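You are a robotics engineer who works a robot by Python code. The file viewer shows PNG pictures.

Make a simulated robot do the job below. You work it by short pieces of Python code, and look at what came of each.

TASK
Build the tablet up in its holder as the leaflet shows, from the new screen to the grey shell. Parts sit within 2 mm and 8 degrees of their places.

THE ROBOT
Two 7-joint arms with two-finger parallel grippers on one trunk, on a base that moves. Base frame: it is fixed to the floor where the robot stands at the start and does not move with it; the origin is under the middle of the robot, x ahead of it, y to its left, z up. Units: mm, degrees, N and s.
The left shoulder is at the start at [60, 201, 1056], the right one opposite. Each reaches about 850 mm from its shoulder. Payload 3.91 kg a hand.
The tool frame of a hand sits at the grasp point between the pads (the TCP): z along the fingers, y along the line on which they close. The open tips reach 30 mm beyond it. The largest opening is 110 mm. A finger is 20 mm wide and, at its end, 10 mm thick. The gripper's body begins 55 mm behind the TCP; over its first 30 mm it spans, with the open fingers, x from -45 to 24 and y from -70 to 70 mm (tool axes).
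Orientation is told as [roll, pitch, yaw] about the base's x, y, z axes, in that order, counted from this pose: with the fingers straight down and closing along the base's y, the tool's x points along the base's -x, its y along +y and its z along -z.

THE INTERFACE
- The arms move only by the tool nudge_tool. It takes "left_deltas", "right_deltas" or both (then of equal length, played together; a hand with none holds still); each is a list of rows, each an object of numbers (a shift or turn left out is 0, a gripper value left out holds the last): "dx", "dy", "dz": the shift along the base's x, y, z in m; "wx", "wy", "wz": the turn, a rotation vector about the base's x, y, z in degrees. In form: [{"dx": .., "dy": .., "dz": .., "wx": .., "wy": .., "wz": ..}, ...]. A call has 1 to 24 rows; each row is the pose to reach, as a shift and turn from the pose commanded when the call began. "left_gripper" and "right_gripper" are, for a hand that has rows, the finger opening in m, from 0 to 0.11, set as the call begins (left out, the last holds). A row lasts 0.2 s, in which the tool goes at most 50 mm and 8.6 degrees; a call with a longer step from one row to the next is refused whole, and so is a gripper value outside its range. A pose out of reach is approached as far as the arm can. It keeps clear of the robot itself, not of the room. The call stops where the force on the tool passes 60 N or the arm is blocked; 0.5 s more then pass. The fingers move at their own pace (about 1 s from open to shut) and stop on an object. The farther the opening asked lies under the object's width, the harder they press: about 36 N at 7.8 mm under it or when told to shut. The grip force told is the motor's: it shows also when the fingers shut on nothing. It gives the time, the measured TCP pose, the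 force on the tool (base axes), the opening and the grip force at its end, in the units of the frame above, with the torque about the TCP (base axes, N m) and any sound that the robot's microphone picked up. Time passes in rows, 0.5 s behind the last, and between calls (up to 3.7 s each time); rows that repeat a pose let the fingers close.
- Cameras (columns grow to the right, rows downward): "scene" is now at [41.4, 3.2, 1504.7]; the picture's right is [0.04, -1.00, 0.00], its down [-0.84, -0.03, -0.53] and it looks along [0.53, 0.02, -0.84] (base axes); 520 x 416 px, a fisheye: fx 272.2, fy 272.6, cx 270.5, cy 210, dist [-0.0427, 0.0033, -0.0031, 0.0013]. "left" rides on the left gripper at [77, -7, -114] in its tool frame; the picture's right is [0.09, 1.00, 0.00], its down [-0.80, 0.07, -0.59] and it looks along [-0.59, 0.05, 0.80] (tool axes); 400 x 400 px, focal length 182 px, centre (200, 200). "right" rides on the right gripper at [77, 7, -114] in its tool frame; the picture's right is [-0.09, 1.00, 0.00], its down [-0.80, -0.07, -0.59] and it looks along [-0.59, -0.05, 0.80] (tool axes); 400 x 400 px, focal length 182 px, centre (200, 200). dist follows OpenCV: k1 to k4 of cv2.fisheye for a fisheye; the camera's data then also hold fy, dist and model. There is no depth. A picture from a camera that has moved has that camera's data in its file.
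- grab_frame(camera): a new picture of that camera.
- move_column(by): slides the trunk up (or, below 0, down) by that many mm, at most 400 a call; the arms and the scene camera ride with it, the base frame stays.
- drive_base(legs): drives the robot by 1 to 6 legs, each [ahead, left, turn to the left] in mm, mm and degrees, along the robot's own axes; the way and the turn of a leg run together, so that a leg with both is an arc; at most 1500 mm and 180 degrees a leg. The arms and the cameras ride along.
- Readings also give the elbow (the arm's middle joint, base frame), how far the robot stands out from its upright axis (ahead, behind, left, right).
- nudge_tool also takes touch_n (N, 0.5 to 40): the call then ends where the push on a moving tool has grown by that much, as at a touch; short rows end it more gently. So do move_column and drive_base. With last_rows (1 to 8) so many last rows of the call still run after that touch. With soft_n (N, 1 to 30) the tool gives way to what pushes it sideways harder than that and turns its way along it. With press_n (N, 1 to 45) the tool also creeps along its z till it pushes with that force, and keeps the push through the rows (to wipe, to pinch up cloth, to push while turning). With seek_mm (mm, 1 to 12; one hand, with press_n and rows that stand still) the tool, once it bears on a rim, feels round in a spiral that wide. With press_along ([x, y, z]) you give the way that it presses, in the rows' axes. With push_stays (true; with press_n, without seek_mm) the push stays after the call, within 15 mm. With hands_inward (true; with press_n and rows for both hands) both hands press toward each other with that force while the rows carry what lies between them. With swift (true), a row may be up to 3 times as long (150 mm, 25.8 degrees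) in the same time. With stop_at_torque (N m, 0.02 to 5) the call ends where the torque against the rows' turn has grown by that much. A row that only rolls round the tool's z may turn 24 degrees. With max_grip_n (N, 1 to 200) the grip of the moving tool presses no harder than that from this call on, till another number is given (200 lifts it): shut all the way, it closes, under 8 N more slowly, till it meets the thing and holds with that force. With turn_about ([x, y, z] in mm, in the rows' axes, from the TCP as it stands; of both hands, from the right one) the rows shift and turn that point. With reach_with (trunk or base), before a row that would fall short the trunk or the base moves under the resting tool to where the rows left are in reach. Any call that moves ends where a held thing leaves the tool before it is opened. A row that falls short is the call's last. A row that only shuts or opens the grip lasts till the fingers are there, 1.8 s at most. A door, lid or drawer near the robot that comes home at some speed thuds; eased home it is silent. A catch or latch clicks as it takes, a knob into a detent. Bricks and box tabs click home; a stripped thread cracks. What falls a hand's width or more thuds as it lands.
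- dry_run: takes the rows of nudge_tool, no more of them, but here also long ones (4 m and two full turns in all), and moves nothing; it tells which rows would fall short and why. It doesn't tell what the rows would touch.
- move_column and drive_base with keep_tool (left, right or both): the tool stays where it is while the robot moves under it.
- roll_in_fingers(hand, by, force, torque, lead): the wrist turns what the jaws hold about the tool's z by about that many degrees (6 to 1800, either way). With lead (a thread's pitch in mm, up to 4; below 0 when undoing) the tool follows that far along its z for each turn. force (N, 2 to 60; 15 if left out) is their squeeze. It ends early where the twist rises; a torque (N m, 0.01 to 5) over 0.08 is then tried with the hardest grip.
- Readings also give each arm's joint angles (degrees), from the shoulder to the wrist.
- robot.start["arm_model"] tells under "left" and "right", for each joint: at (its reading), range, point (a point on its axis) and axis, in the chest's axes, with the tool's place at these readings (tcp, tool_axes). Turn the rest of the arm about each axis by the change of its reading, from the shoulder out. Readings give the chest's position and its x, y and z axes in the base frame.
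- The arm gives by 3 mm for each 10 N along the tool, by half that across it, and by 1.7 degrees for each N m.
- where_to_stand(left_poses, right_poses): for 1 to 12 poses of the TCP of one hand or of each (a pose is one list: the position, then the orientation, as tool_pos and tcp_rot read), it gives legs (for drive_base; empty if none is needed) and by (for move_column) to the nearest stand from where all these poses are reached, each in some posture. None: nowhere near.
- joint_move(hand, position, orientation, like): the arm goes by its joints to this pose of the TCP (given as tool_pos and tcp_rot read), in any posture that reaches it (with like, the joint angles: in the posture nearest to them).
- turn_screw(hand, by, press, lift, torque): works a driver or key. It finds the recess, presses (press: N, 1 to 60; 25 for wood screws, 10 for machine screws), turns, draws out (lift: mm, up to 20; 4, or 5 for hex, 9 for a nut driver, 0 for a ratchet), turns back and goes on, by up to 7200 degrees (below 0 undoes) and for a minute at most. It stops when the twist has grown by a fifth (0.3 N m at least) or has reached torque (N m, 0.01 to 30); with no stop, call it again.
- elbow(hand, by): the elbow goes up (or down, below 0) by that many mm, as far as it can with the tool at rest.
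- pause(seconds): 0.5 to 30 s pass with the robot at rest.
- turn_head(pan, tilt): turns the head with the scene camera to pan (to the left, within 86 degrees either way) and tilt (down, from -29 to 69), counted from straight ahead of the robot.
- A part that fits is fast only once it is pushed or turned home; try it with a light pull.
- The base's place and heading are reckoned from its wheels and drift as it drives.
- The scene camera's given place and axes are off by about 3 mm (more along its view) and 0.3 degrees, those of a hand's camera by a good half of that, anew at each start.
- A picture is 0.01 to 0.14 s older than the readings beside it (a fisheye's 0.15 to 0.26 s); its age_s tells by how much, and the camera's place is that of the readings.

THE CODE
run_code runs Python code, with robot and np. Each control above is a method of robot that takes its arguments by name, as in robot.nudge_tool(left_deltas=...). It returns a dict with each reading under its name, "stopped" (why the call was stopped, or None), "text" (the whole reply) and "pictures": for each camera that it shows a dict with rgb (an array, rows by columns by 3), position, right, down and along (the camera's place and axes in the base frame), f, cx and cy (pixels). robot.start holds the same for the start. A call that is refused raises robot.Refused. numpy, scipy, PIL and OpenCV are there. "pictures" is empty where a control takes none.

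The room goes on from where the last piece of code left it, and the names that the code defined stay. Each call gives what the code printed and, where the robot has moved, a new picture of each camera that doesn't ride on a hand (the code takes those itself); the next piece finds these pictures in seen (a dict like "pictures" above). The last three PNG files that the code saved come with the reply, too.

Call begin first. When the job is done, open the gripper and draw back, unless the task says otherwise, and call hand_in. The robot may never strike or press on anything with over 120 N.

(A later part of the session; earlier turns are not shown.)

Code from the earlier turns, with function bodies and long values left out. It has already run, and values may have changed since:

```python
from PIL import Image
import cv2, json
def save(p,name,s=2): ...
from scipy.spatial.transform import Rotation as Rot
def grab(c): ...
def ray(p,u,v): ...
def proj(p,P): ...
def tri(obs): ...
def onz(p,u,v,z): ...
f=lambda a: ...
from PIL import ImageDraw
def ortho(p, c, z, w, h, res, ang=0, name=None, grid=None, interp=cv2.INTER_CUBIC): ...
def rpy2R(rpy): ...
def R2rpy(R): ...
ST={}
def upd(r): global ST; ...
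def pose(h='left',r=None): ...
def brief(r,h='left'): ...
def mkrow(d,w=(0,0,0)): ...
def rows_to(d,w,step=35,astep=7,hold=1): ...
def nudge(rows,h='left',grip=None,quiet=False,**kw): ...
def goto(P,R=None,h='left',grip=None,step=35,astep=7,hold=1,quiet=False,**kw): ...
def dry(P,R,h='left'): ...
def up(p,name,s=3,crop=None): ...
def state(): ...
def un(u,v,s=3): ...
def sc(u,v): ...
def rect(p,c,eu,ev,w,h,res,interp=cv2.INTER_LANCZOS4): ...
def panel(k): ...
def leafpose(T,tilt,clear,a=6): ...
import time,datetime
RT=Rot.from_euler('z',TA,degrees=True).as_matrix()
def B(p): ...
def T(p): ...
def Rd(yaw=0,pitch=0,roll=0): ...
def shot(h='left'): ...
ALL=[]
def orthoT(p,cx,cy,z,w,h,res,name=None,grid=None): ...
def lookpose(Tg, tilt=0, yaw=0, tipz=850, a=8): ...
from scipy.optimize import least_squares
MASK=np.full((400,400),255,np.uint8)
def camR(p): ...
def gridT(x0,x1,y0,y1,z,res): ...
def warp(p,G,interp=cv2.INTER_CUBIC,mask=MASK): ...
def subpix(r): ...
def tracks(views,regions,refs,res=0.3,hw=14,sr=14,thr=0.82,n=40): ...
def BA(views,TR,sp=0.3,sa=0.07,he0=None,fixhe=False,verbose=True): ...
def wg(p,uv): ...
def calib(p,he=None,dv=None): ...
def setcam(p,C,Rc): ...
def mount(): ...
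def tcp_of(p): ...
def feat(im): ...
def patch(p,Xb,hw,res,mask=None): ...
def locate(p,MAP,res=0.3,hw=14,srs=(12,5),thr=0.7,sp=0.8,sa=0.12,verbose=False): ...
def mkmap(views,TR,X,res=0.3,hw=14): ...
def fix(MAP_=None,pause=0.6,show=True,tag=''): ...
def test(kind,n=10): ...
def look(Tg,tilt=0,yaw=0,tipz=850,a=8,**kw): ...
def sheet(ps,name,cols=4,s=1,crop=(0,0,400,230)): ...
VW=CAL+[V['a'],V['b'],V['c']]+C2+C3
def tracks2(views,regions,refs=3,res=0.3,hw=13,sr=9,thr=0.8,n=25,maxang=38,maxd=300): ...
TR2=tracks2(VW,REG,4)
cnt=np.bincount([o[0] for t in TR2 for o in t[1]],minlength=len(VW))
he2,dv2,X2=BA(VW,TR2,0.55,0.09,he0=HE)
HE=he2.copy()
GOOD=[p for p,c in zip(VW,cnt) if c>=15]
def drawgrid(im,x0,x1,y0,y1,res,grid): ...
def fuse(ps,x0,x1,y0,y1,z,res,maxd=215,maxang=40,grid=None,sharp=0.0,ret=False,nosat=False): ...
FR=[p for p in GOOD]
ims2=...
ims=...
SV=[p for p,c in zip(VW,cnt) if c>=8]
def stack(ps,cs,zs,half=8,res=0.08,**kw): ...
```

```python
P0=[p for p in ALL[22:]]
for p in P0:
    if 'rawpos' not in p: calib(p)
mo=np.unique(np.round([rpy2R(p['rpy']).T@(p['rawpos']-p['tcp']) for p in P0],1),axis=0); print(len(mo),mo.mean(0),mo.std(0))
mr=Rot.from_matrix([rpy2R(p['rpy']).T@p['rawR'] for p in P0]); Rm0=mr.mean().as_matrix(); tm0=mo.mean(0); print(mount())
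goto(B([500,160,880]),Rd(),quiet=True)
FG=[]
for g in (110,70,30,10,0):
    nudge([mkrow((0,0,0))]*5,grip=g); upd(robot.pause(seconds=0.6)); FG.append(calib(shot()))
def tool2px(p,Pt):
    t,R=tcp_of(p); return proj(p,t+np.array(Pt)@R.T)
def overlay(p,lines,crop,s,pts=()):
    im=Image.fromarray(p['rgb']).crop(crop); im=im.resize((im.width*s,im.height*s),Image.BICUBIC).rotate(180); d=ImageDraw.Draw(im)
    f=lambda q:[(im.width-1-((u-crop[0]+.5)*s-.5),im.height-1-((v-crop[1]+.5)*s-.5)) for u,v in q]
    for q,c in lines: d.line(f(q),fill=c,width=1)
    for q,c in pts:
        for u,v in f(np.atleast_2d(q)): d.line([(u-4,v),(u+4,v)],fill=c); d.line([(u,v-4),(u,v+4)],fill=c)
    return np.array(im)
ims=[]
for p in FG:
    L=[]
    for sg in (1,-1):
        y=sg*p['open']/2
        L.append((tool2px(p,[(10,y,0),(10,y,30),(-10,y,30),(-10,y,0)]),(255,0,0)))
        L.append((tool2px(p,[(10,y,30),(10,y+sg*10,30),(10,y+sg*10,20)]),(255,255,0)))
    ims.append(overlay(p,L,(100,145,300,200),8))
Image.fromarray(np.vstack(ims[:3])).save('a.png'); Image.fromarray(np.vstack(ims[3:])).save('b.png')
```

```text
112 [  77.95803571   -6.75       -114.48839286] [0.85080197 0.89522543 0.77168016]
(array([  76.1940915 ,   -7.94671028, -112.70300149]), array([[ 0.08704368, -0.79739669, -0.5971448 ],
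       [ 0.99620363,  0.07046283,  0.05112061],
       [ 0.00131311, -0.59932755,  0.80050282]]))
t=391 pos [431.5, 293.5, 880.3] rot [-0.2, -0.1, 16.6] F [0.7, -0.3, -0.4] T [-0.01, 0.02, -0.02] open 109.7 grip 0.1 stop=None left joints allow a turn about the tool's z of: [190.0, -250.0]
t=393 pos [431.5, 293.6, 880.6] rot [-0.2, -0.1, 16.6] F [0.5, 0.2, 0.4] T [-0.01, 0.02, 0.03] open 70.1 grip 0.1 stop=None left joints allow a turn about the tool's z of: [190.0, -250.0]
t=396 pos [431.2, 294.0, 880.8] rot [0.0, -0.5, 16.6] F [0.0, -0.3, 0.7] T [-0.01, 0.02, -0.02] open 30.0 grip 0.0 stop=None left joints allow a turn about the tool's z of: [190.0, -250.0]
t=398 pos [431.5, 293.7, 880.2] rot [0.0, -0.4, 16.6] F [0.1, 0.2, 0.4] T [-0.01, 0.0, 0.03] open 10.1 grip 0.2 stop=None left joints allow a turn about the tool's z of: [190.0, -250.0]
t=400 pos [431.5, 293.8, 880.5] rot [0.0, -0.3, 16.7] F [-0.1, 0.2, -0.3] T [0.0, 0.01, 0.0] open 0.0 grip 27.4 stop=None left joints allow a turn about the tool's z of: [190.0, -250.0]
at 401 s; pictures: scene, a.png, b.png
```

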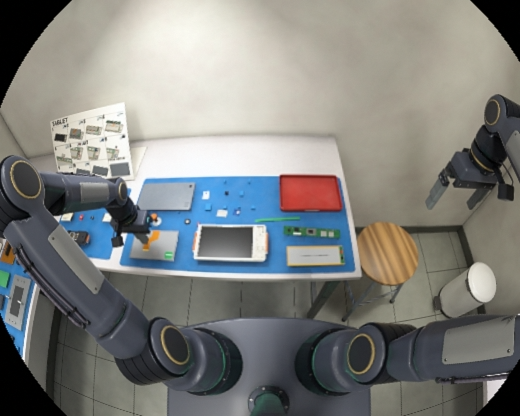

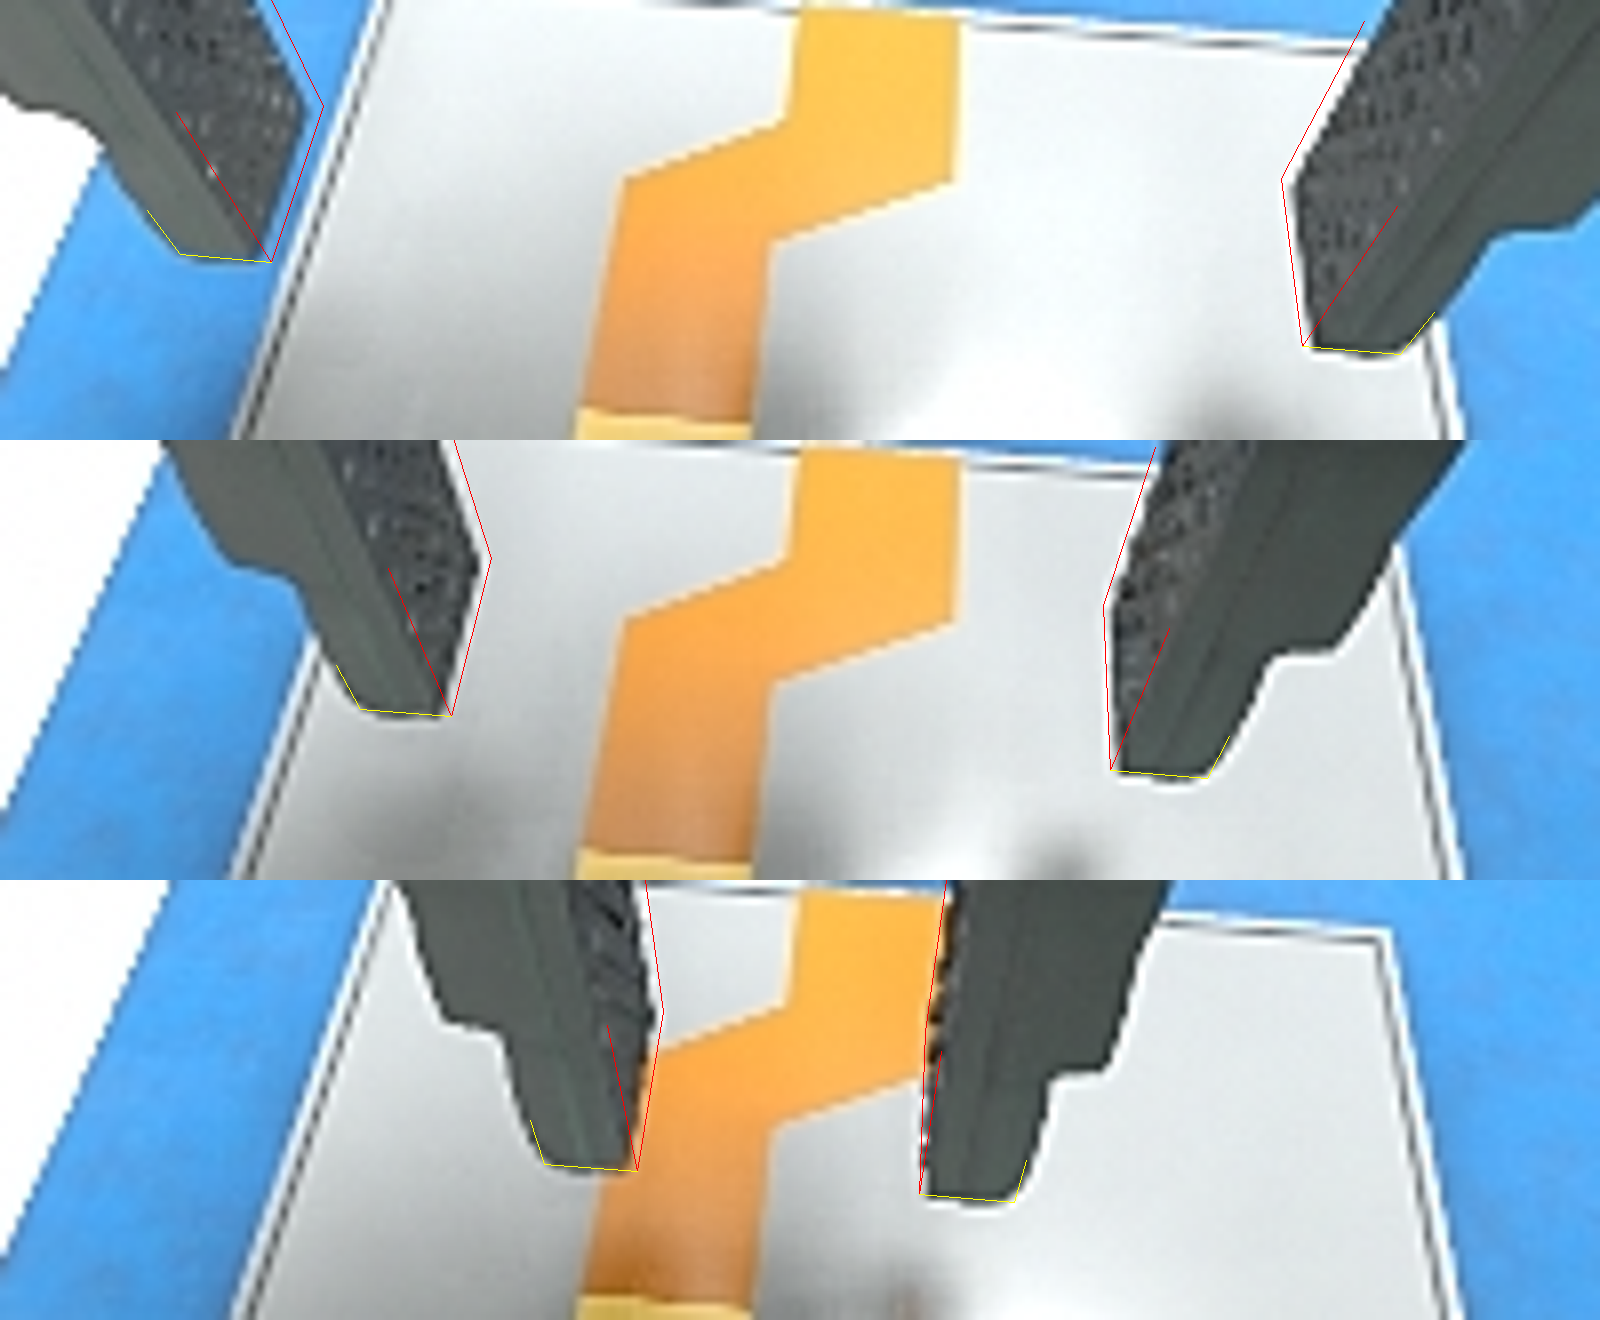

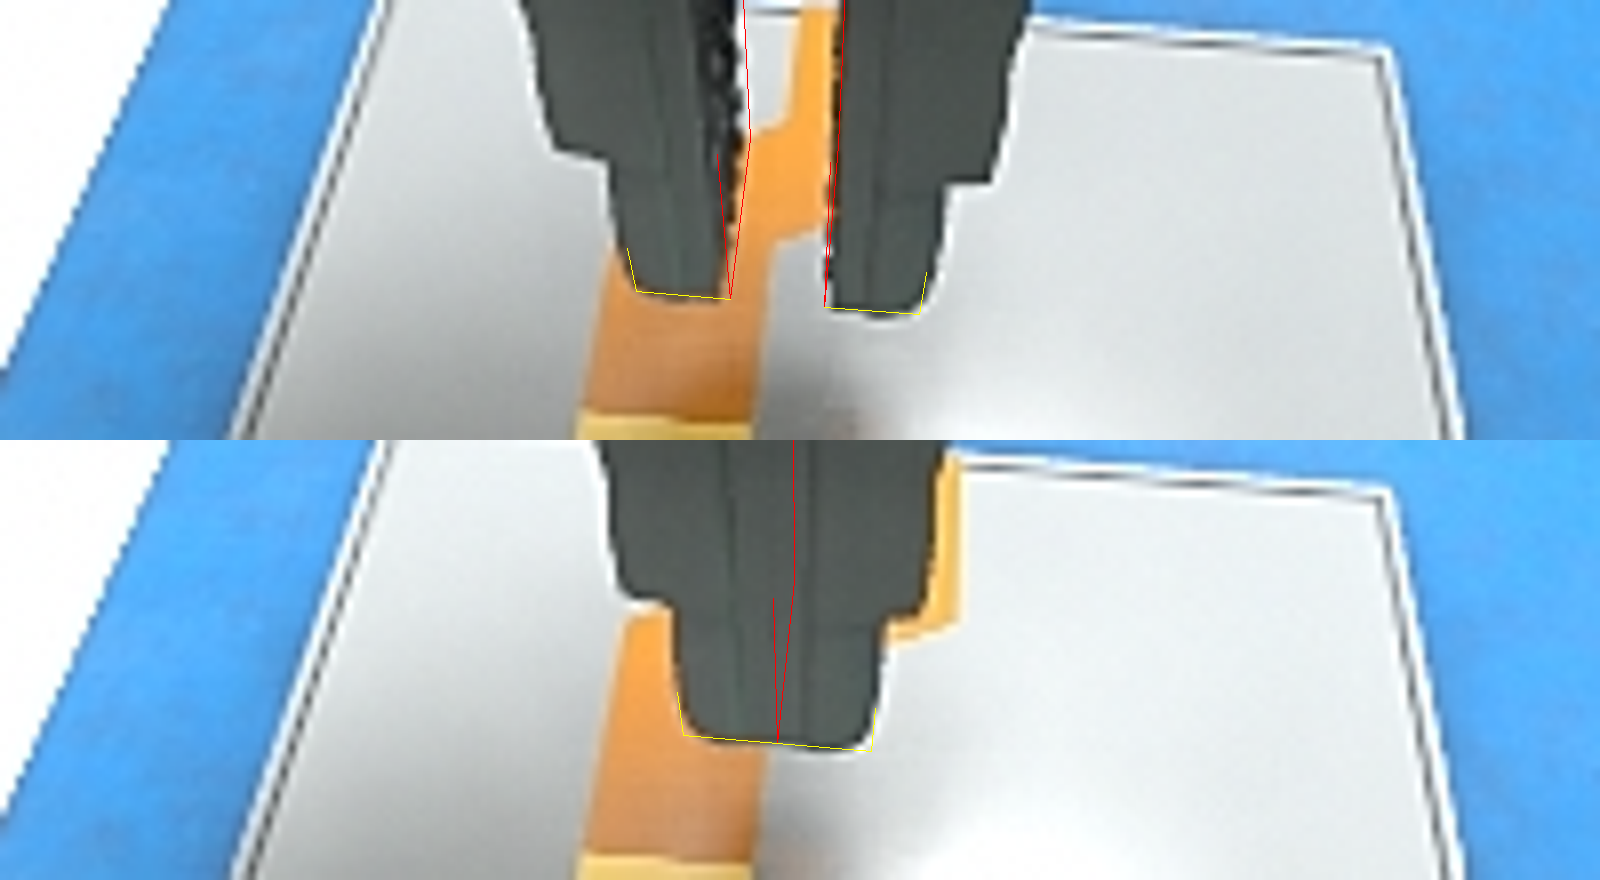

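```python
def toolpx(Pt):
    t,Rm=mount(); q=(np.array(Pt,float)-t)@Rm; return q[:,:2]/q[:,2:]*(181.9+HE[6])+199.5
def box(x0,x1,y0,y1,z0,z1): return [(x,y,z) for x in(x0,x1) for y in(y0,y1) for z in(z0,z1)]
HELD=None   # tool-frame points of the held part
def handmask(op,held=None):
    m=np.full((400,400),255,np.uint8)
    body=np.array([(0,0),(1200,0),(1200,610),(1020,590),(825,572),(370,540),(200,530),(0,520)]); cv2.fillPoly(m,[np.round(399-body/3).astype(np.int32)],0)
    for sg in(1,-1):
        for b in (box(-11.5,11.5,sg*(op/2-1),sg*(op/2+12),0,31.5),box(-13,13,sg*(op/2-1),sg*(op/2+19),-55,8)):
            cv2.fillConvexPoly(m,cv2.convexHull(np.round(toolpx(b)).astype(np.int32)),0)
    if held is not None: cv2.fillConvexPoly(m,cv2.convexHull(np.round(toolpx(held)).astype(np.int32)),0)
    m[:2]=0;m[:,:2]=0;m[:,-2:]=0
    return m
def warp(p,G,interp=cv2.INTER_CUBIC,mask=None):
    mask=p.get('mask',MASK) if mask is None else mask
    uv=proj(p,G@RT.T).astype(np.float32)
    return cv2.remap(p['rgb'],uv[...,0],uv[...,1],interp),cv2.remap(mask,uv[...,0],uv[...,1],cv2.INTER_NEAREST)>0
def mkmap2(views,pts,res=0.3,hw=13,maxd=260):
    M=[]
    for Xb in pts:
        refs=[]
        for p in views:
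            d=Xb-p['position']; L=np.linalg.norm(d)
            if L>maxd or -d[2]/L<0.55: continue
            c=proj(p,Xb)
            if not(3<c[0]<397 and 3<c[1]<240): continue
            im,m=patch(p,Xb,hw+8,res)
            if not m[4:-4,4:-4].all(): continue
            refs.append((d/L,feat(im)[8:-8,8:-8].copy()))
        if refs: M.append((Xb,refs))
    return M
# thin the points out
nob=np.array([len(t[1]) for t in TR2]); keep=[]
for i in np.argsort(-nob):
    if nob[i]>=4 and abs(X2[i,2]-TR2[i][0][2])<6 and all(np.linalg.norm(X2[i]-X2[j])>3 for j in keep): keep.append(i)
t0=time.time(); MAP=mkmap2(GOOD,X2[keep]); print(len(MAP),time.time()-t0)
def locate(p,MAP,res=0.3,hw=13,srs=(10,5),thr=0.72,sp=0.6,sa=0.1,verbose=False,maxd=260):
    C0=p.get('C0',p['position']).copy(); R0_=p.get('R0',camR(p)).copy(); p['C0']=C0;p['R0']=R0_
    for sr in srs:
        Xs=[];U=[]
        for Xb,refs in MAP:
            d=Xb-p['position']; L=np.linalg.norm(d)
            if L>maxd: continue
            c=proj(p,Xb)
            if not(5<c[0]<395 and 5<c[1]<230): continue
            d/=L; rr=sorted(refs,key=lambda r:-r[0]@d)[:3]; rr=[r for r in rr if r[0]@d>0.88]
            if not rr: continue
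            im,m=patch(p,Xb,hw+sr+4,res)
            if not m[sr:-sr,sr:-sr].all(): continue
            fi=feat(im)[4:-4,4:-4]
            s=subpix(np.mean([cv2.matchTemplate(fi,r[1],cv2.TM_CCOEFF_NORMED) for r in rr],0))
            if s is None or s[2]<thr or s[3][1]/s[3][0]<0.12: continue
            Xs.append(Xb);U.append(proj(p,Xb+B([-(s[0]-sr)*res,-(s[1]-sr)*res,0])))
        if len(Xs)<3: p['nloc']=0; p['eloc']=9; return None
        Xs=np.array(Xs);U=np.array(U)
        def rs(x,raw=False):
            Rc=Rot.from_rotvec(x[3:],degrees=True).as_matrix()@R0_
            q=(Xs-C0-x[:3])@Rc; e=q[:,:2]/q[:,2:]*p['f']+199.5-U
            if raw: return e
            e=e/0.25; e=e/np.sqrt(np.sqrt(1+(e**2).sum(1,keepdims=True)/2))
            return np.r_[e.ravel(),x[:3]/sp,x[3:]/sa]
        x=least_squares(rs,np.zeros(6)).x
        setcam(p,C0+x[:3],Rot.from_rotvec(x[3:],degrees=True).as_matrix()@R0_)
    e=np.linalg.norm(rs(x,True),axis=1); p['nloc']=len(Xs); p['eloc']=np.median(e); p['Xs']=Xs; p['corr']=x
    return x
def fix(pause=0.5,show=True,tag=''):
    if pause: upd(robot.pause(seconds=pause))
    p=calib(shot()); p['mask']=handmask(p['open'],HELD); x=locate(p,MAP)
    t,R=tcp_of(p); p['t']=T(t); p['R']=RT.T@R; p['tip']=p['t']+30*p['R'][:,2]; p['F']=T(ST['left_wrist_force'])
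    if show: print(tag,'n',p['nloc'],'e %.2f'%p['eloc'],'tip',p['tip'].round(2),R2rpy(p['R']).round(2),'read',(T(p['tcp'])+30*p['R'][:,2]).round(1),'F',p['F'].round(1),'open',p['open'])
    return p
def tipgo(tip,yaw=0,pitch=0,roll=0,**kw):
    R=Rd(yaw,pitch,roll); return goto(B(tip)-30*R[:,2],R,**kw)
def col(by,**kw):
    r=upd(robot.move_column(by=float(by),**kw))
    if r['stopped']: print('col stopped:',r['stopped'])
    snd=[l for l in r['text'].split('\n') if 'sound' in l.lower() or 'hear' in l.lower() or 'click' in l.lower()]
    if snd: print(snd)
    return r
tipgo([500,160,880],quiet=True); tipgo([678,-35,870],quiet=True); tipgo([678,-35,815],quiet=True,step=20); p=fix()
for i in range(3):
    col(-2.5,touch_n=3); p=fix()
up(p,'a.png')
```

```text
234 1.912663459777832
 n 48 e 0.17 tip [680.91 -37.03 812.83] [-0.14 -0.03  0.17] read [681.4 -37.6 813.3] F [-0.1  0.2  0.6] open 0.0
 n 49 e 0.18 tip [680.73 -36.62 810.26] [-0.15  0.05  0.17] read [681.1 -37.3 809.5] F [-0.1  1.   0.9] open 0.0
 n 48 e 0.18 tip [680.61 -37.05 808.58] [-0.1  -0.    0.18] read [680.5 -35.8 809.2] F [-0.4  0.  -0.5] open 0.0
 n 49 e 0.17 tip [680.95 -37.11 805.61] [-0.11 -0.01  0.18] read [680.3 -37.5 805.2] F [-0.4  0.4  0.3] open 0.0
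at 411 s; pictures: scene, a.png
```

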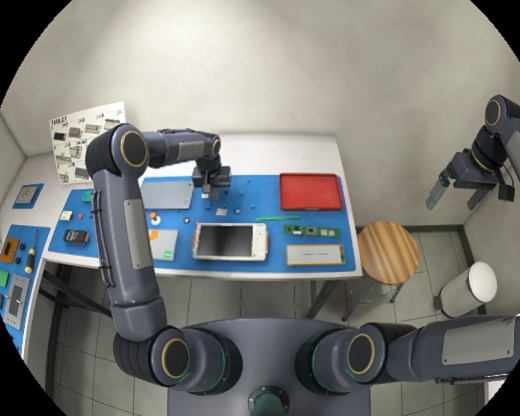

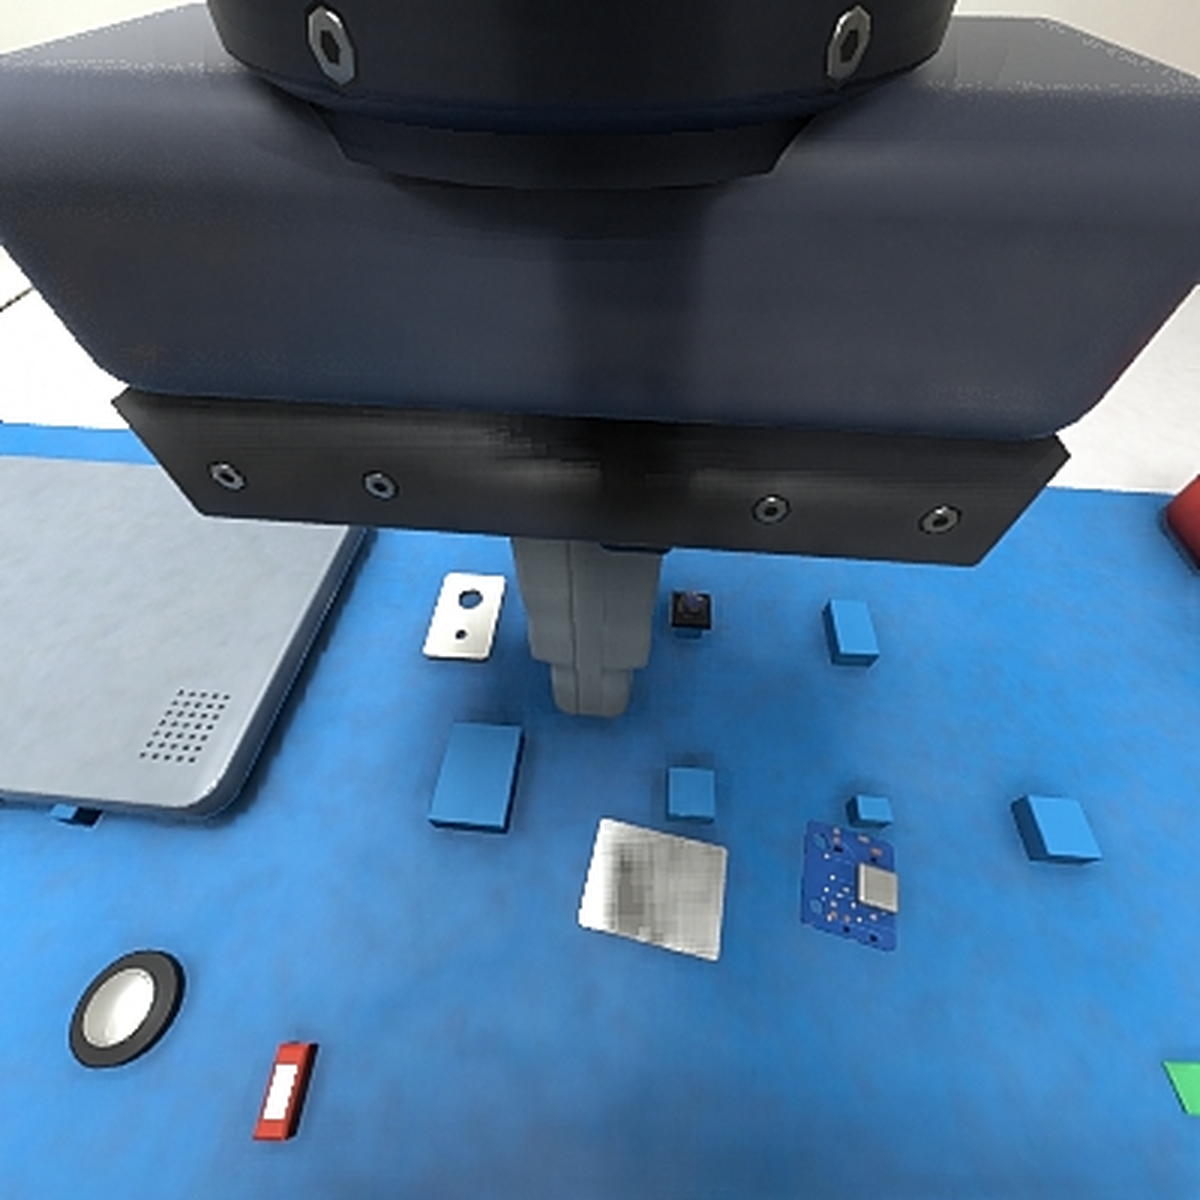

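```python
for i in range(6):
    try:
        col(-0.7 if i else -1,touch_n=3)
    except Exception as e:
        print(e); col(-1,touch_n=3)
    p=fix()
    if p['F'][2]>4: break
print(ST['text'])
col(10); p=fix()
```

```text
n 49 e 0.19 tip [680.85 -37.24 804.79] [-0.12 -0.11  0.17] read [680.  -37.1 805.2] F [1.  0.3 0.4] open 0.0
 n 48 e 0.19 tip [680.63 -36.57 804.  ] [-0.17 -0.03  0.17] read [680.6 -36.3 804. ] F [-1.2  0.6  0. ] open 0.0
 n 48 e 0.18 tip [680.48 -36.98 803.23] [-0.11 -0.02  0.19] read [681.2 -37.8 803.5] F [-0.5 -0.2 -0.7] open 0.0
 n 48 e 0.18 tip [680.61 -37.31 802.82] [-0.12 -0.03  0.18] read [681.3 -38.2 803.1] F [0.  0.8 0.1] open 0.0
 n 50 e 0.18 tip [680.41 -36.69 801.98] [-0.07  0.05  0.18] read [679.8 -37.6 802.7] F [-0.5  0.4  0.4] open 0.0
col stopped: the force on the tool changed by as much as was asked; the commanded pose is now the measured one
 n 49 e 0.18 tip [680.86 -37.24 802.18] [-0.16 -0.02  0.17] read [681.1 -38.7 802.5] F [-0.9 -0.  -0.8] open 0.0
t: 418.3
left_tool_pos: [664.3, 155.3, 832.5]
left_tcp_rot: [0.0, 0.0, 16.6]
left_wrist_force: [-0.9, -0.3, -0.8]
left_mean force: [0.22, 0.09, 0.02]
left_ft_torque: [-0.02, 0.01, 0.01]
left_opening: 0.0
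left_finger_force: 28.1
left_joint angles: [-3.3, 55.6, -0.2, 76.7, -25.7, 51.7, 19.9]
left_elbow: [417.8, 170.6, 1230.4]
right_tool_pos: [578.2, -436.1, 1148.5]
right_tcp_rot: [0.0, 0.1, 16.5]
right_wrist_force: [0.5, -1.1, 0.2]
right_mean force: [0.05, 0.59, -0.1]
right_ft_torque: [0.0, 0.0, 0.01]
right_opening: 110.0
right_finger_force: 0.0
right_joint angles: [5.9, -8.2, -5.7, 95.4, -20.4, 88.7, -11.8]
right_elbow: [264.7, -460.3, 1363.6]
trunk travel left (down, up): [-490.0, 100.0]
robot x, y, heading: [161.6, -166.9, 16.8]
stands out: [624.0, 287.0, 317.0, 446.0]
chest position: [166.3, -166.3, 1046.3]
chest axes: [[0.9585, 0.2852, -0.0018], [-0.2852, 0.9585, 0.0004], [0.0018, 0.0001, 1.0]]
head pan, tilt: [-0.1, 55.1]
 n 51 e 0.18 tip [680.63 -36.93 811.82] [-0.13  0.    0.19] read [681.  -37.  811.9] F [ 0.2  0.7 -1. ] open 0.0
at 420 s; pictures: scene
```

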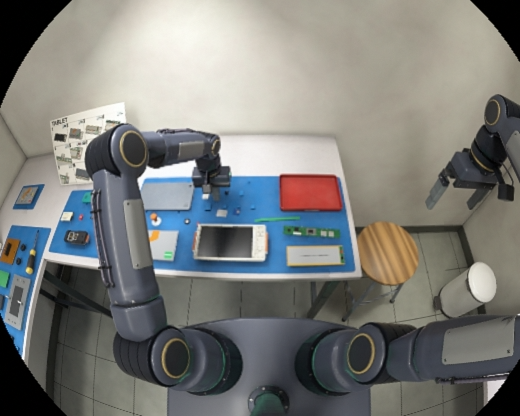

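```python
def sharpness(ps,x0,x1,y0,y1,zs,res=0.25,maxd=230,maxang=58):
    out=[]
    c=B([(x0+x1)/2,(y0+y1)/2,zs[0]])
    use=[p for p in ps if np.linalg.norm(c-p['position'])<maxd and (p['position']-c)[2]/np.linalg.norm(c-p['position'])>np.cos(np.radians(maxang)) and warp(p,gridT(x0-3,x1+3,y0-3,y1+3,np.mean(zs),1))[1].all()]
    for z in zs:
        G=gridT(x0,x1,y0,y1,z,res); fs=[]
        for p in use:
            a=feat(warp(p,G)[0]); a=a-a.mean((0,1)); fs.append(a/np.sqrt((a**2).mean()))
        m=np.mean(fs,0); out.append((m**2).mean())
    out=np.array(out); k=out.argmax(); zz=zs[k]
    if 0<k<len(zs)-1: zz=zs[k]+(zs[1]-zs[0])*0.5*(out[k-1]-out[k+1])/(out[k-1]-2*out[k]+out[k+1])
    return round(float(zz),2),round(float(out[k]),2),len(use)
zs=np.arange(800,820,0.5)
for n,b in [('bracket holes',(689,714,-1,13)),('bracket all',(682,722,-8,20)),('shield',(610,640,-78,-36)),('port pcb',(622,645,-103,-93)),('usb',(626,639,-115,-102)),('camera',(698,716,-74,-57)),('block',(634,668,-22,3)),('speaker',(583,609,41,66)),('spk top',(588,605,45,62)),('switch',(577,596,8,21)),
   ('board traces',(538,552,-417,-403)),('board can',(542,560,-400,-362)),('fence',(546,572,-350,-315)),('chip',(552,567,-339,-321)),('batt text',(474,486,-380,-300)),('batt red',(462,498,-423,-410)),('screen label',(460,486,78,106)),('screen flex',(480,540,135,188)),('shell grill',(642,664,54,74)),('shell cam',(722,738,55,72))]:
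    try: print(n,sharpness(SV,*b,zs,maxd=250))
    except Exception as e: print(n,e)
```

```text
bracket holes (805.05, 0.89, 8)
bracket all (804.95, 0.89, 7)
shield (803.57, 0.8, 15)
port pcb (802.88, 0.53, 17)
usb (805.19, 0.8, 19)
camera (811.66, 0.67, 7)
block (809.18, 0.63, 14)
speaker (806.85, 0.71, 11)
spk top (807.04, 0.82, 11)
switch (806.74, 0.57, 16)
board traces (810.33, 0.43, 6)
board can (812.4, 0.87, 7)
fence (812.16, 0.87, 11)
chip (812.23, 0.95, 14)
batt text (813.68, 0.85, 5)
batt red (813.79, 0.94, 4)
screen label (812.86, 0.77, 9)
screen flex (813.08, 0.84, 4)
shell grill (818.17, 0.58, 13)
shell cam (818.6, 0.89, 3)
at 420 s; pictures: none, as the robot has not moved
```

```python
from scipy.ndimage import map_coordinates,gaussian_filter1d
def seg(a,b,z=0,ds=1.0,trim=1.0):
    a=np.array(a,float);b=np.array(b,float);L=np.linalg.norm(b-a);u=(b-a)/L
    s=np.arange(trim,L-trim+1e-6,ds); P=a+s[:,None]*u
    return np.c_[P,np.full(len(s),z),np.tile([u[1],-u[0]],(len(s),1))]
def rectm(hx,hy,z=0,c=(0,0),ds=1.0,trim=1.0,sides='0123'):
    q=[(c[0]+hx,c[1]-hy),(c[0]+hx,c[1]+hy),(c[0]-hx,c[1]+hy),(c[0]-hx,c[1]-hy)]   # sides: 0 far,1 left,2 near,3 right
    return np.vstack([seg(q[i],q[(i+1)%4],z,ds,trim) for i in range(4) if str(i) in sides])
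def circ(r,z=0,c=(0,0),n=None):
    n=n or max(12,int(2*np.pi*r/0.8)); a=np.arange(n)*2*np.pi/n
    return np.c_[c[0]+r*np.cos(a),c[1]+r*np.sin(a),np.full(n,z),np.cos(a),np.sin(a)]
def PM(x,y,z,yaw=0,roll=0,pitch=0):
    M=np.eye(4); M[:3,:3]=Rot.from_euler('xyz',[roll,pitch,yaw],degrees=True).as_matrix(); M[:3,3]=x,y,z; return M
def MP(M):
    e=Rot.from_matrix(M[:3,:3]).as_euler('xyz',degrees=True); return np.r_[M[:3,3],e[2],e[0],e[1]]
def ap(M,P): return np.asarray(P,float)@M[:3,:3].T+M[:3,3]
def toolM(p):
    t,R=tcp_of(p); M=np.eye(4); M[:3,:3]=RT.T@R; M[:3,3]=T(t); return M
def projT(p,P): return proj(p,np.asarray(P)@RT.T)
def edgeobs(p,mod,M,rng_=1.5,mask=None,ming=12,chan=None):
    mask=handmask(p['open']) if mask is None else mask
    s=np.arange(-rng_-.5,rng_+.51,0.1); N=np.c_[mod[:,3:5],np.zeros(len(mod))]
    P=mod[:,None,:3]+s[None,:,None]*N[:,None,:]
    uv=projT(p,ap(M,P)).astype(np.float32)
    ok=(cv2.remap(mask,uv[...,0],uv[...,1],cv2.INTER_NEAREST)>0).all(1)
    pr=cv2.remap(p['rgb'].astype(np.float32),uv[...,0],uv[...,1],cv2.INTER_CUBIC)
    g=gaussian_filter1d(pr,2.0,axis=1,order=1)*10
    g=np.linalg.norm(g,axis=2) if chan is None else g@np.array(chan,float)
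    g=g[:,4:-4]; k=g.argmax(1); i=np.arange(len(k)); ok&=(k>0)&(k<g.shape[1]-1)&(g[i,k]>ming)
    k=np.clip(k,1,g.shape[1]-2); a,b,c=g[i,k-1],g[i,k],g[i,k+1]
    off=s[4:-4][k]+0.05*(a-c)/np.minimum(a-2*b+c,-1e-6)
    return ok,off
def edgefit(ps,mod,M,dof='xyt',rngs=(2,1.2,0.9),grow=True,verbose=True,Ms=None,chan=None,prior=None,**kw):
    # Ms: per picture transform from the frame in which M is given to the table frame
    if isinstance(ps,dict): ps=[ps]
    Ms=Ms or [np.eye(4)]*len(ps); g=0
    for r in rngs:
        A=[];b=[]
        for p,W in zip(ps,Ms):
            ok,off=edgeobs(p,mod,W@M,r,chan=chan,**kw); m=mod[ok]
            C=ap(np.linalg.inv(W@M),T(p['position'])); d=m[:,:3]-C
            kz=-(d[:,0]*m[:,3]+d[:,1]*m[:,4])/d[:,2]
            cols=dict(x=m[:,3],y=m[:,4],t=np.radians(m[:,0]*m[:,4]-m[:,1]*m[:,3]),z=kz,r=np.radians(m[:,1])*kz,p=-np.radians(m[:,0])*kz,g=np.ones(len(m)),a=abs(m[:,3]),b=abs(m[:,4]))
            A.append(np.stack([cols[k] for k in dof+('g' if grow else '')],1)); b.append(off[ok])
        A=np.vstack(A);b=np.concatenate(b); w=np.ones(len(b))
        for it in range(12):
            x=np.linalg.solve((A*w[:,None]).T@A+np.diag([ (prior or {}).get(k,0.02) for k in dof+('g' if grow else '')]),(A*w[:,None]).T@b); e=b-A@x; w=1/(1+(e/0.2)**2)
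        v=dict(zip(dof+'g',x)); M=M@PM(v.get('x',0),v.get('y',0),v.get('z',0),v.get('t',0),v.get('r',0),v.get('p',0))
    if verbose: print('  fit n',len(b),'mad %.2f'%np.median(abs(e)),{k:round(float(v[k]),2) for k in 'gab' if k in v},MP(M).round(2))
    return M
def ovl(p,items,c,z,half,res=0.1,grid=None,rgb=None):
    # orthophoto at z with model points drawn where the camera sees them
    hx,hy=(half,half) if np.isscalar(half) else half
    x0,x1,y0,y1=c[0]-hx,c[0]+hx,c[1]-hy,c[1]+hy
    im=warp(p,gridT(x0,x1,y0,y1,z,res),cv2.INTER_LANCZOS4)[0]
    if grid: im=drawgrid(im,x0,x1,y0,y1,res,grid)
    im=Image.fromarray(im); d=ImageDraw.Draw(im); C=T(p['position'])
    for P,colr in items:
        P=np.atleast_2d(P)[:,:3]; Q=C+(P-C)*((z-C[2])/(P[:,2]-C[2]))[:,None]
        for q in Q:
            i=(x1-q[0])/res;j=(y1-q[1])/res; d.rectangle([j-1,i-1,j+.5,i+.5],fill=colr)
    return np.array(im)
def near(ps,c,maxd=240,maxang=45):
    c=B(c); return [p for p in ps if np.linalg.norm(c-p['position'])<maxd and (p['position']-c)[2]/np.linalg.norm(c-p['position'])>np.cos(np.radians(maxang))]
def servo(tip,yaw=0,pitch=0,roll=0,tol=0.3,tolz=0.8,tola=0.15,n=25,grip=None,wig=2.0,show=True):
    tip=np.array(tip,float); Rt=RT.T@Rd(yaw,pitch,roll); cum=np.zeros(3); off=[]; tol=np.broadcast_to(tol,2)
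    for it in range(n):
        p=fix(pause=0 if it else 0.5,show=False); e=tip-p['tip']; w=Rot.from_matrix(Rt@p['R'].T).as_rotvec(degrees=True)
        if (abs(e[:2])<tol).all() and abs(e[2])<tolz and abs(w).max()<tola: break
        if it==n-1: print('servo gave up'); break
        if np.linalg.norm(e)>3: off=[]
        off.append(p['tip']-cum); d=tip-(np.mean(off,0)+cum)
        if abs(w).max()<tola*0.7: w=w*0
        elif it>1: w=w*0.7
        dt=d-np.cross(np.radians(w),30*p['R'][:,2])
        k=max(1,int(np.ceil(np.linalg.norm(d)/15)))
        rows=[mkrow(B(dt*(i+1)/k+[0,0,wig]),B(w*(i+1)/k)) for i in range(k)]+[mkrow(B(dt),B(w))]*3
        r=nudge(rows,grip=grip,quiet=True); cum+=d
        if r['stopped']: brief(r); break
    if show: print('servo it',it,'n',p['nloc'],'e %.2f'%p['eloc'],'tip',p['tip'].round(2),'err',e.round(2),R2rpy(p['R']).round(2),'F',p['F'].round(1),'open',p['open'])
    return p
mScreen=rectm(50,77.5)
ps=[p for p in SV if 457<T(p['position'])[0]<555 and 73<T(p['position'])[1]<228]; print(len(ps))
Mscreen=edgefit(ps,mScreen,PM(506.2,150.4,812.9),'xytab',grow=False,chan=[-1,0,0])
ps=near(SV,[506,150,813],280,55); print(len(ps))
_=edgefit(ps,mScreen,PM(506.2,150.4,812.9),'xytzab',grow=False,chan=[-1,0,0])
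```

```text
4
  fit n 1145 mad 0.15 {'a': 0.58, 'b': 0.43} [506.11 150.48 812.9   -0.17   0.     0.  ]
19
  fit n 3697 mad 0.14 {'a': 0.49, 'b': 0.43} [506.12 150.57 812.79  -0.13   0.     0.  ]
at 420 s; pictures: none, as the robot has not moved
```

```python
ps=[p for p in GOOD if 470<T(p['position'])[0]<560 and -155<T(p['position'])[1]<-10]; print(len(ps))
Mglass=edgefit(ps,rectm(50.3,78),PM(515.4,-82.3,828.3),'xytzab',grow=False,chan=[1,1,1])
tipgo([680,-37,880],quiet=True,grip=110)
tipgo([506,150.5,880],yaw=90,quiet=True)
tipgo([506,150.5,835],yaw=90,quiet=True,step=15)
p=fix(); up(p,'a.png'); print(ST['left_joint angles'])
```

```text
9
  fit n 2093 mad 0.13 {'a': 0.07, 'b': -0.16} [515.35 -81.94 828.26  -0.17   0.     0.  ]
 n 14 e 0.18 tip [505.42 150.56 835.67] [ 0.04  0.07 90.27] read [506.3 149.8 834.9] F [ 0.2 -0.3 -0.7] open 109.6
[2.3, 29.5, -25.5, 110.7, -10.7, 34.4, 74.6]
at 427 s; pictures: scene, a.png
```

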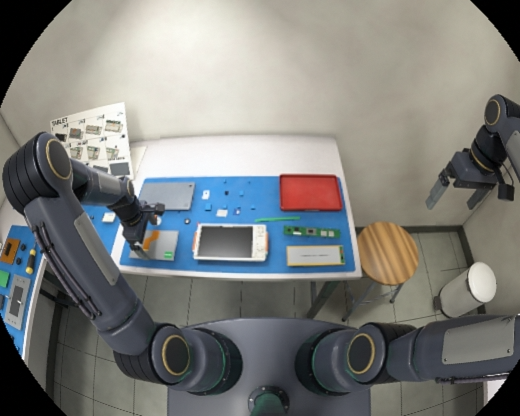

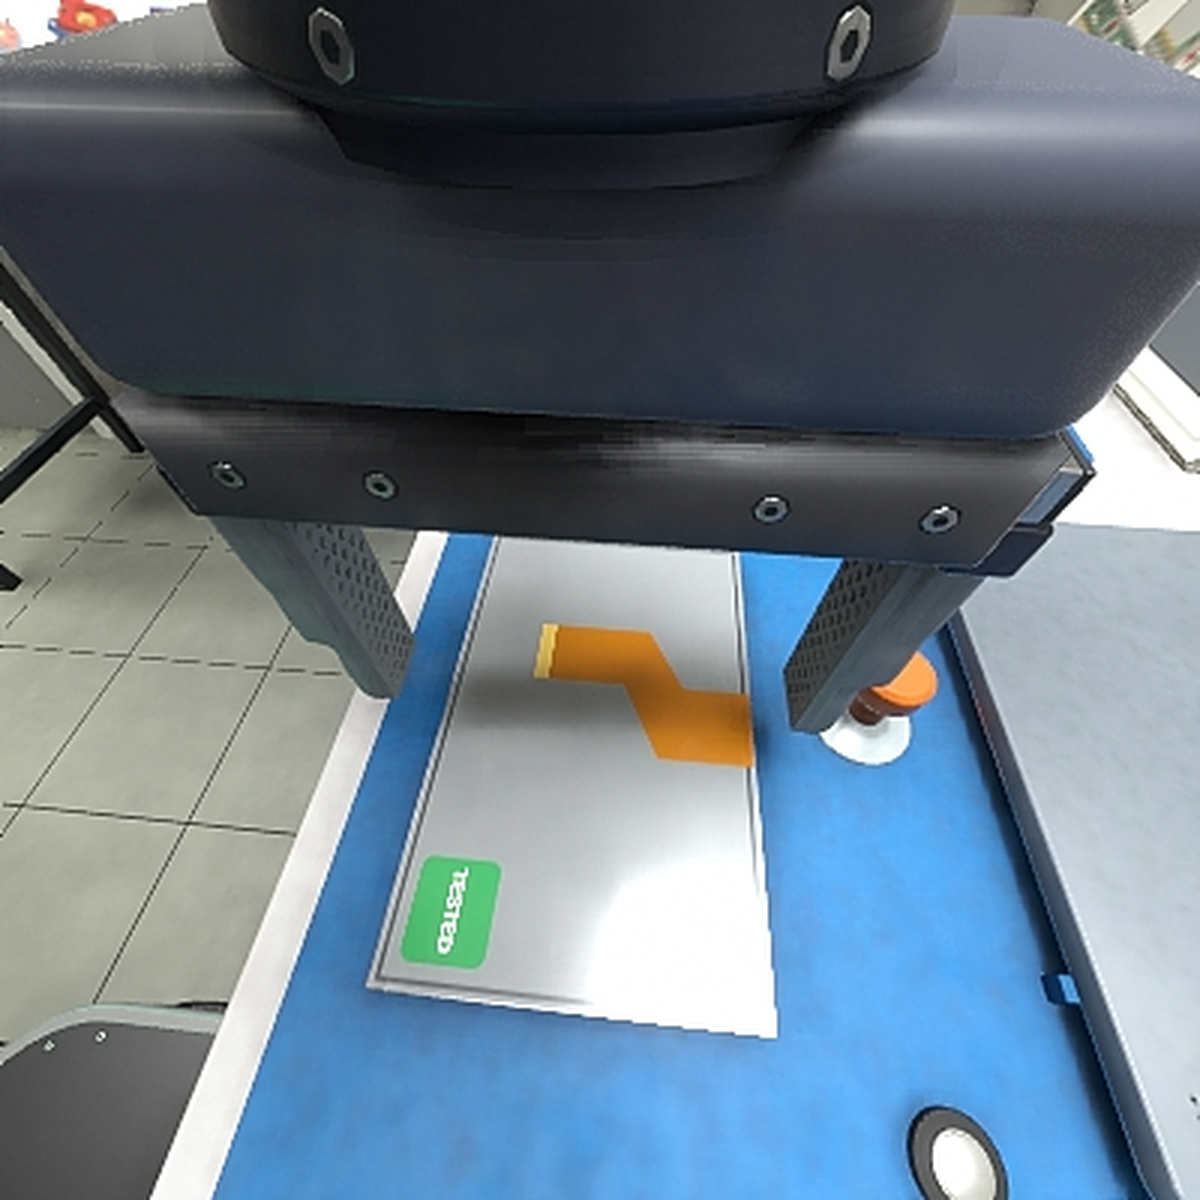

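```python
nudge([mkrow((0,0,0))]*2,grip=106.5,quiet=True)
col(-18,touch_n=4); p=servo([506.1,150.5,817],yaw=89.85,tol=(0.35,0.8))
col(810.3-p['tip'][2],touch_n=4); p=fix(); Pb=p
M=edgefit(p,mScreen,Mscreen,chan=[-1,0,0])
up(p,'a.png')
```

```text
servo it 12 n 14 e 0.16 tip [506.16 150.65 817.  ] err [-0.06 -0.15  0.  ] [-0.05 -0.03 89.8 ] F [ 1.2 -0.3  0.1] open 106.4
 n 12 e 0.13 tip [505.82 150.53 810.68] [-0.09  0.   89.8 ] read [505.8 149.6 810.3] F [ 0.4 -0.6 -0.1] open 106.4
  fit n 292 mad 0.11 {'g': 0.5} [506.11 150.67 812.9   -0.01   0.     0.  ]
at 443 s; pictures: scene, a.png
```

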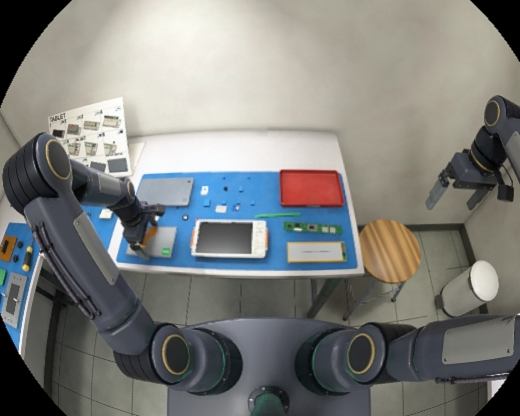

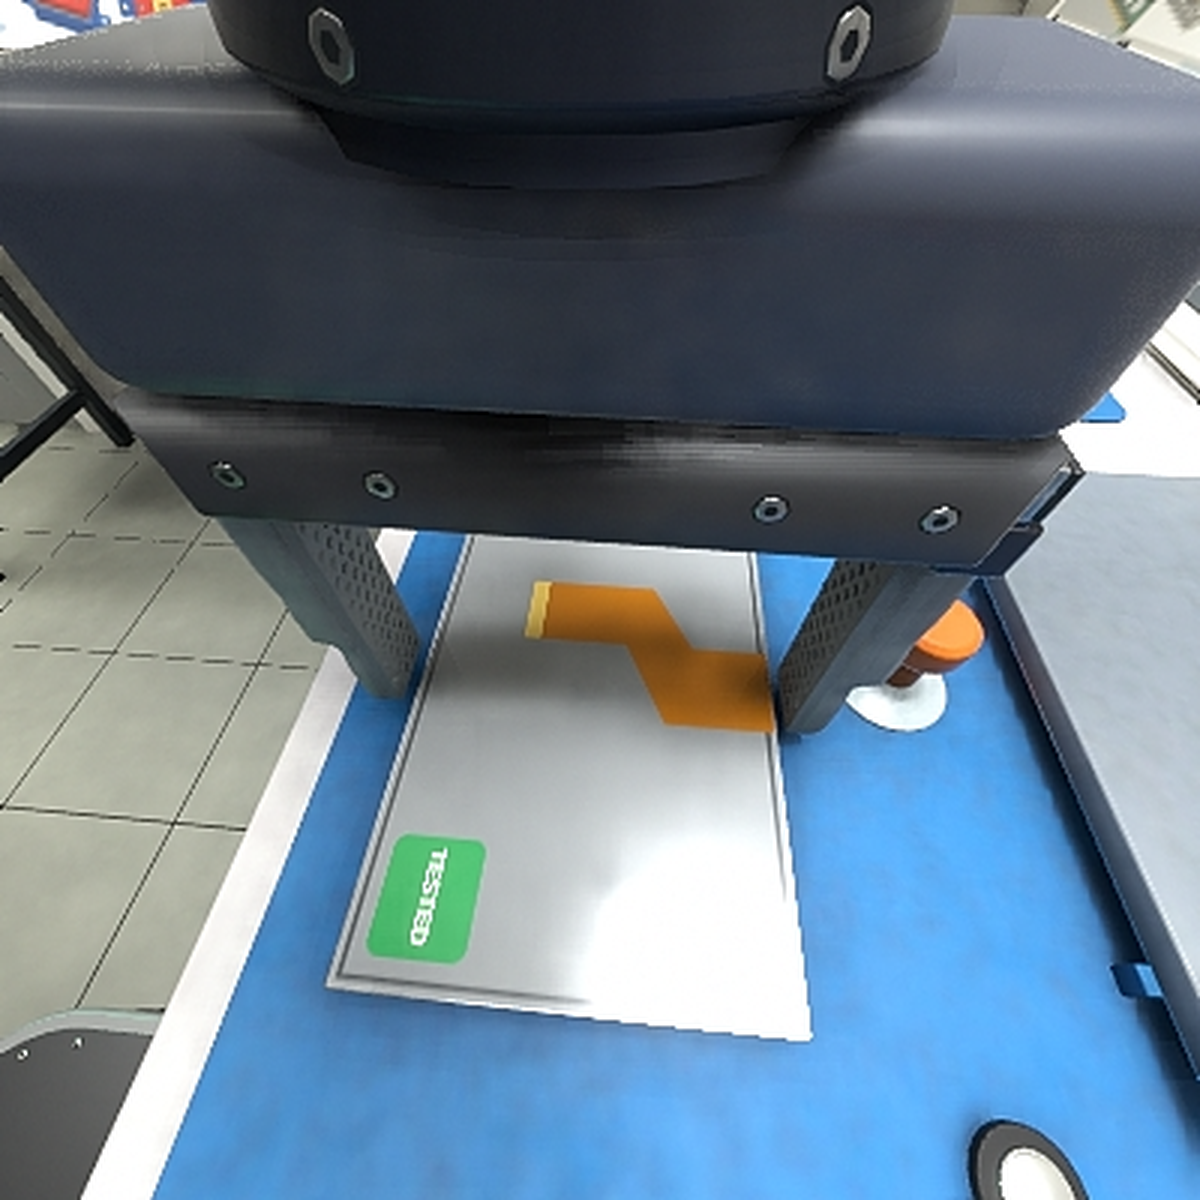

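```python
col(-0.6); p=fix(); Pb=p
nudge([mkrow((0,0,0))]*8,grip=85,max_grip_n=14); p=fix(); Pg=p
M=edgefit(p,mScreen,Mscreen,chan=[-1,0,0]); H=np.linalg.inv(toolM(p))@M; print('in tool',MP(H).round(2))
col(6); upd(robot.pause(seconds=1)); print(ST['left_mean force']); p=calib(shot())
H2=edgefit(p,mScreen,H,'xytzrp',Ms=[toolM(p)],chan=[-1,0,0],grow=False)
H2=edgefit(Pg,mScreen,H,'xytzrp',Ms=[toolM(Pg)],chan=[-1,0,0],grow=False)
up(p,'a.png')
```

```text
n 12 e 0.13 tip [506.62 150.54 809.94] [-0.11  0.02 89.8 ] read [508.2 148.7 810.2] F [-0.4 -0.2 -0.8] open 106.4
t=447 pos [445.4, 286.0, 840.6] rot [0.0, -0.1, 106.1] F [0.7, 0.3, 2.7] T [-0.1, 0.0, 0.05] open 100.4 grip 14.6 stop=None left joints allow a turn about the tool's z of: [290.0, -160.0]
 n 12 e 0.15 tip [506.37 150.47 810.44] [ 0.06  0.04 89.82] read [508.  148.6 810.6] F [1.  0.3 1.1] open 100.4
  fit n 285 mad 0.12 {'g': 0.49} [506.08 150.68 812.9    0.04   0.     0.  ]
in tool [  -0.21    0.29   27.54  -90.22 -179.96    0.06]
[-0.02, 0.26, -1.02]
  fit n 279 mad 0.12 {} [   0.27    1.26   25.44  -90.21 -179.96    3.57]
  fit n 279 mad 0.11 {} [   0.26    1.24   25.46  -90.21 -179.94    3.52]
at 449 s; pictures: scene, a.png
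```

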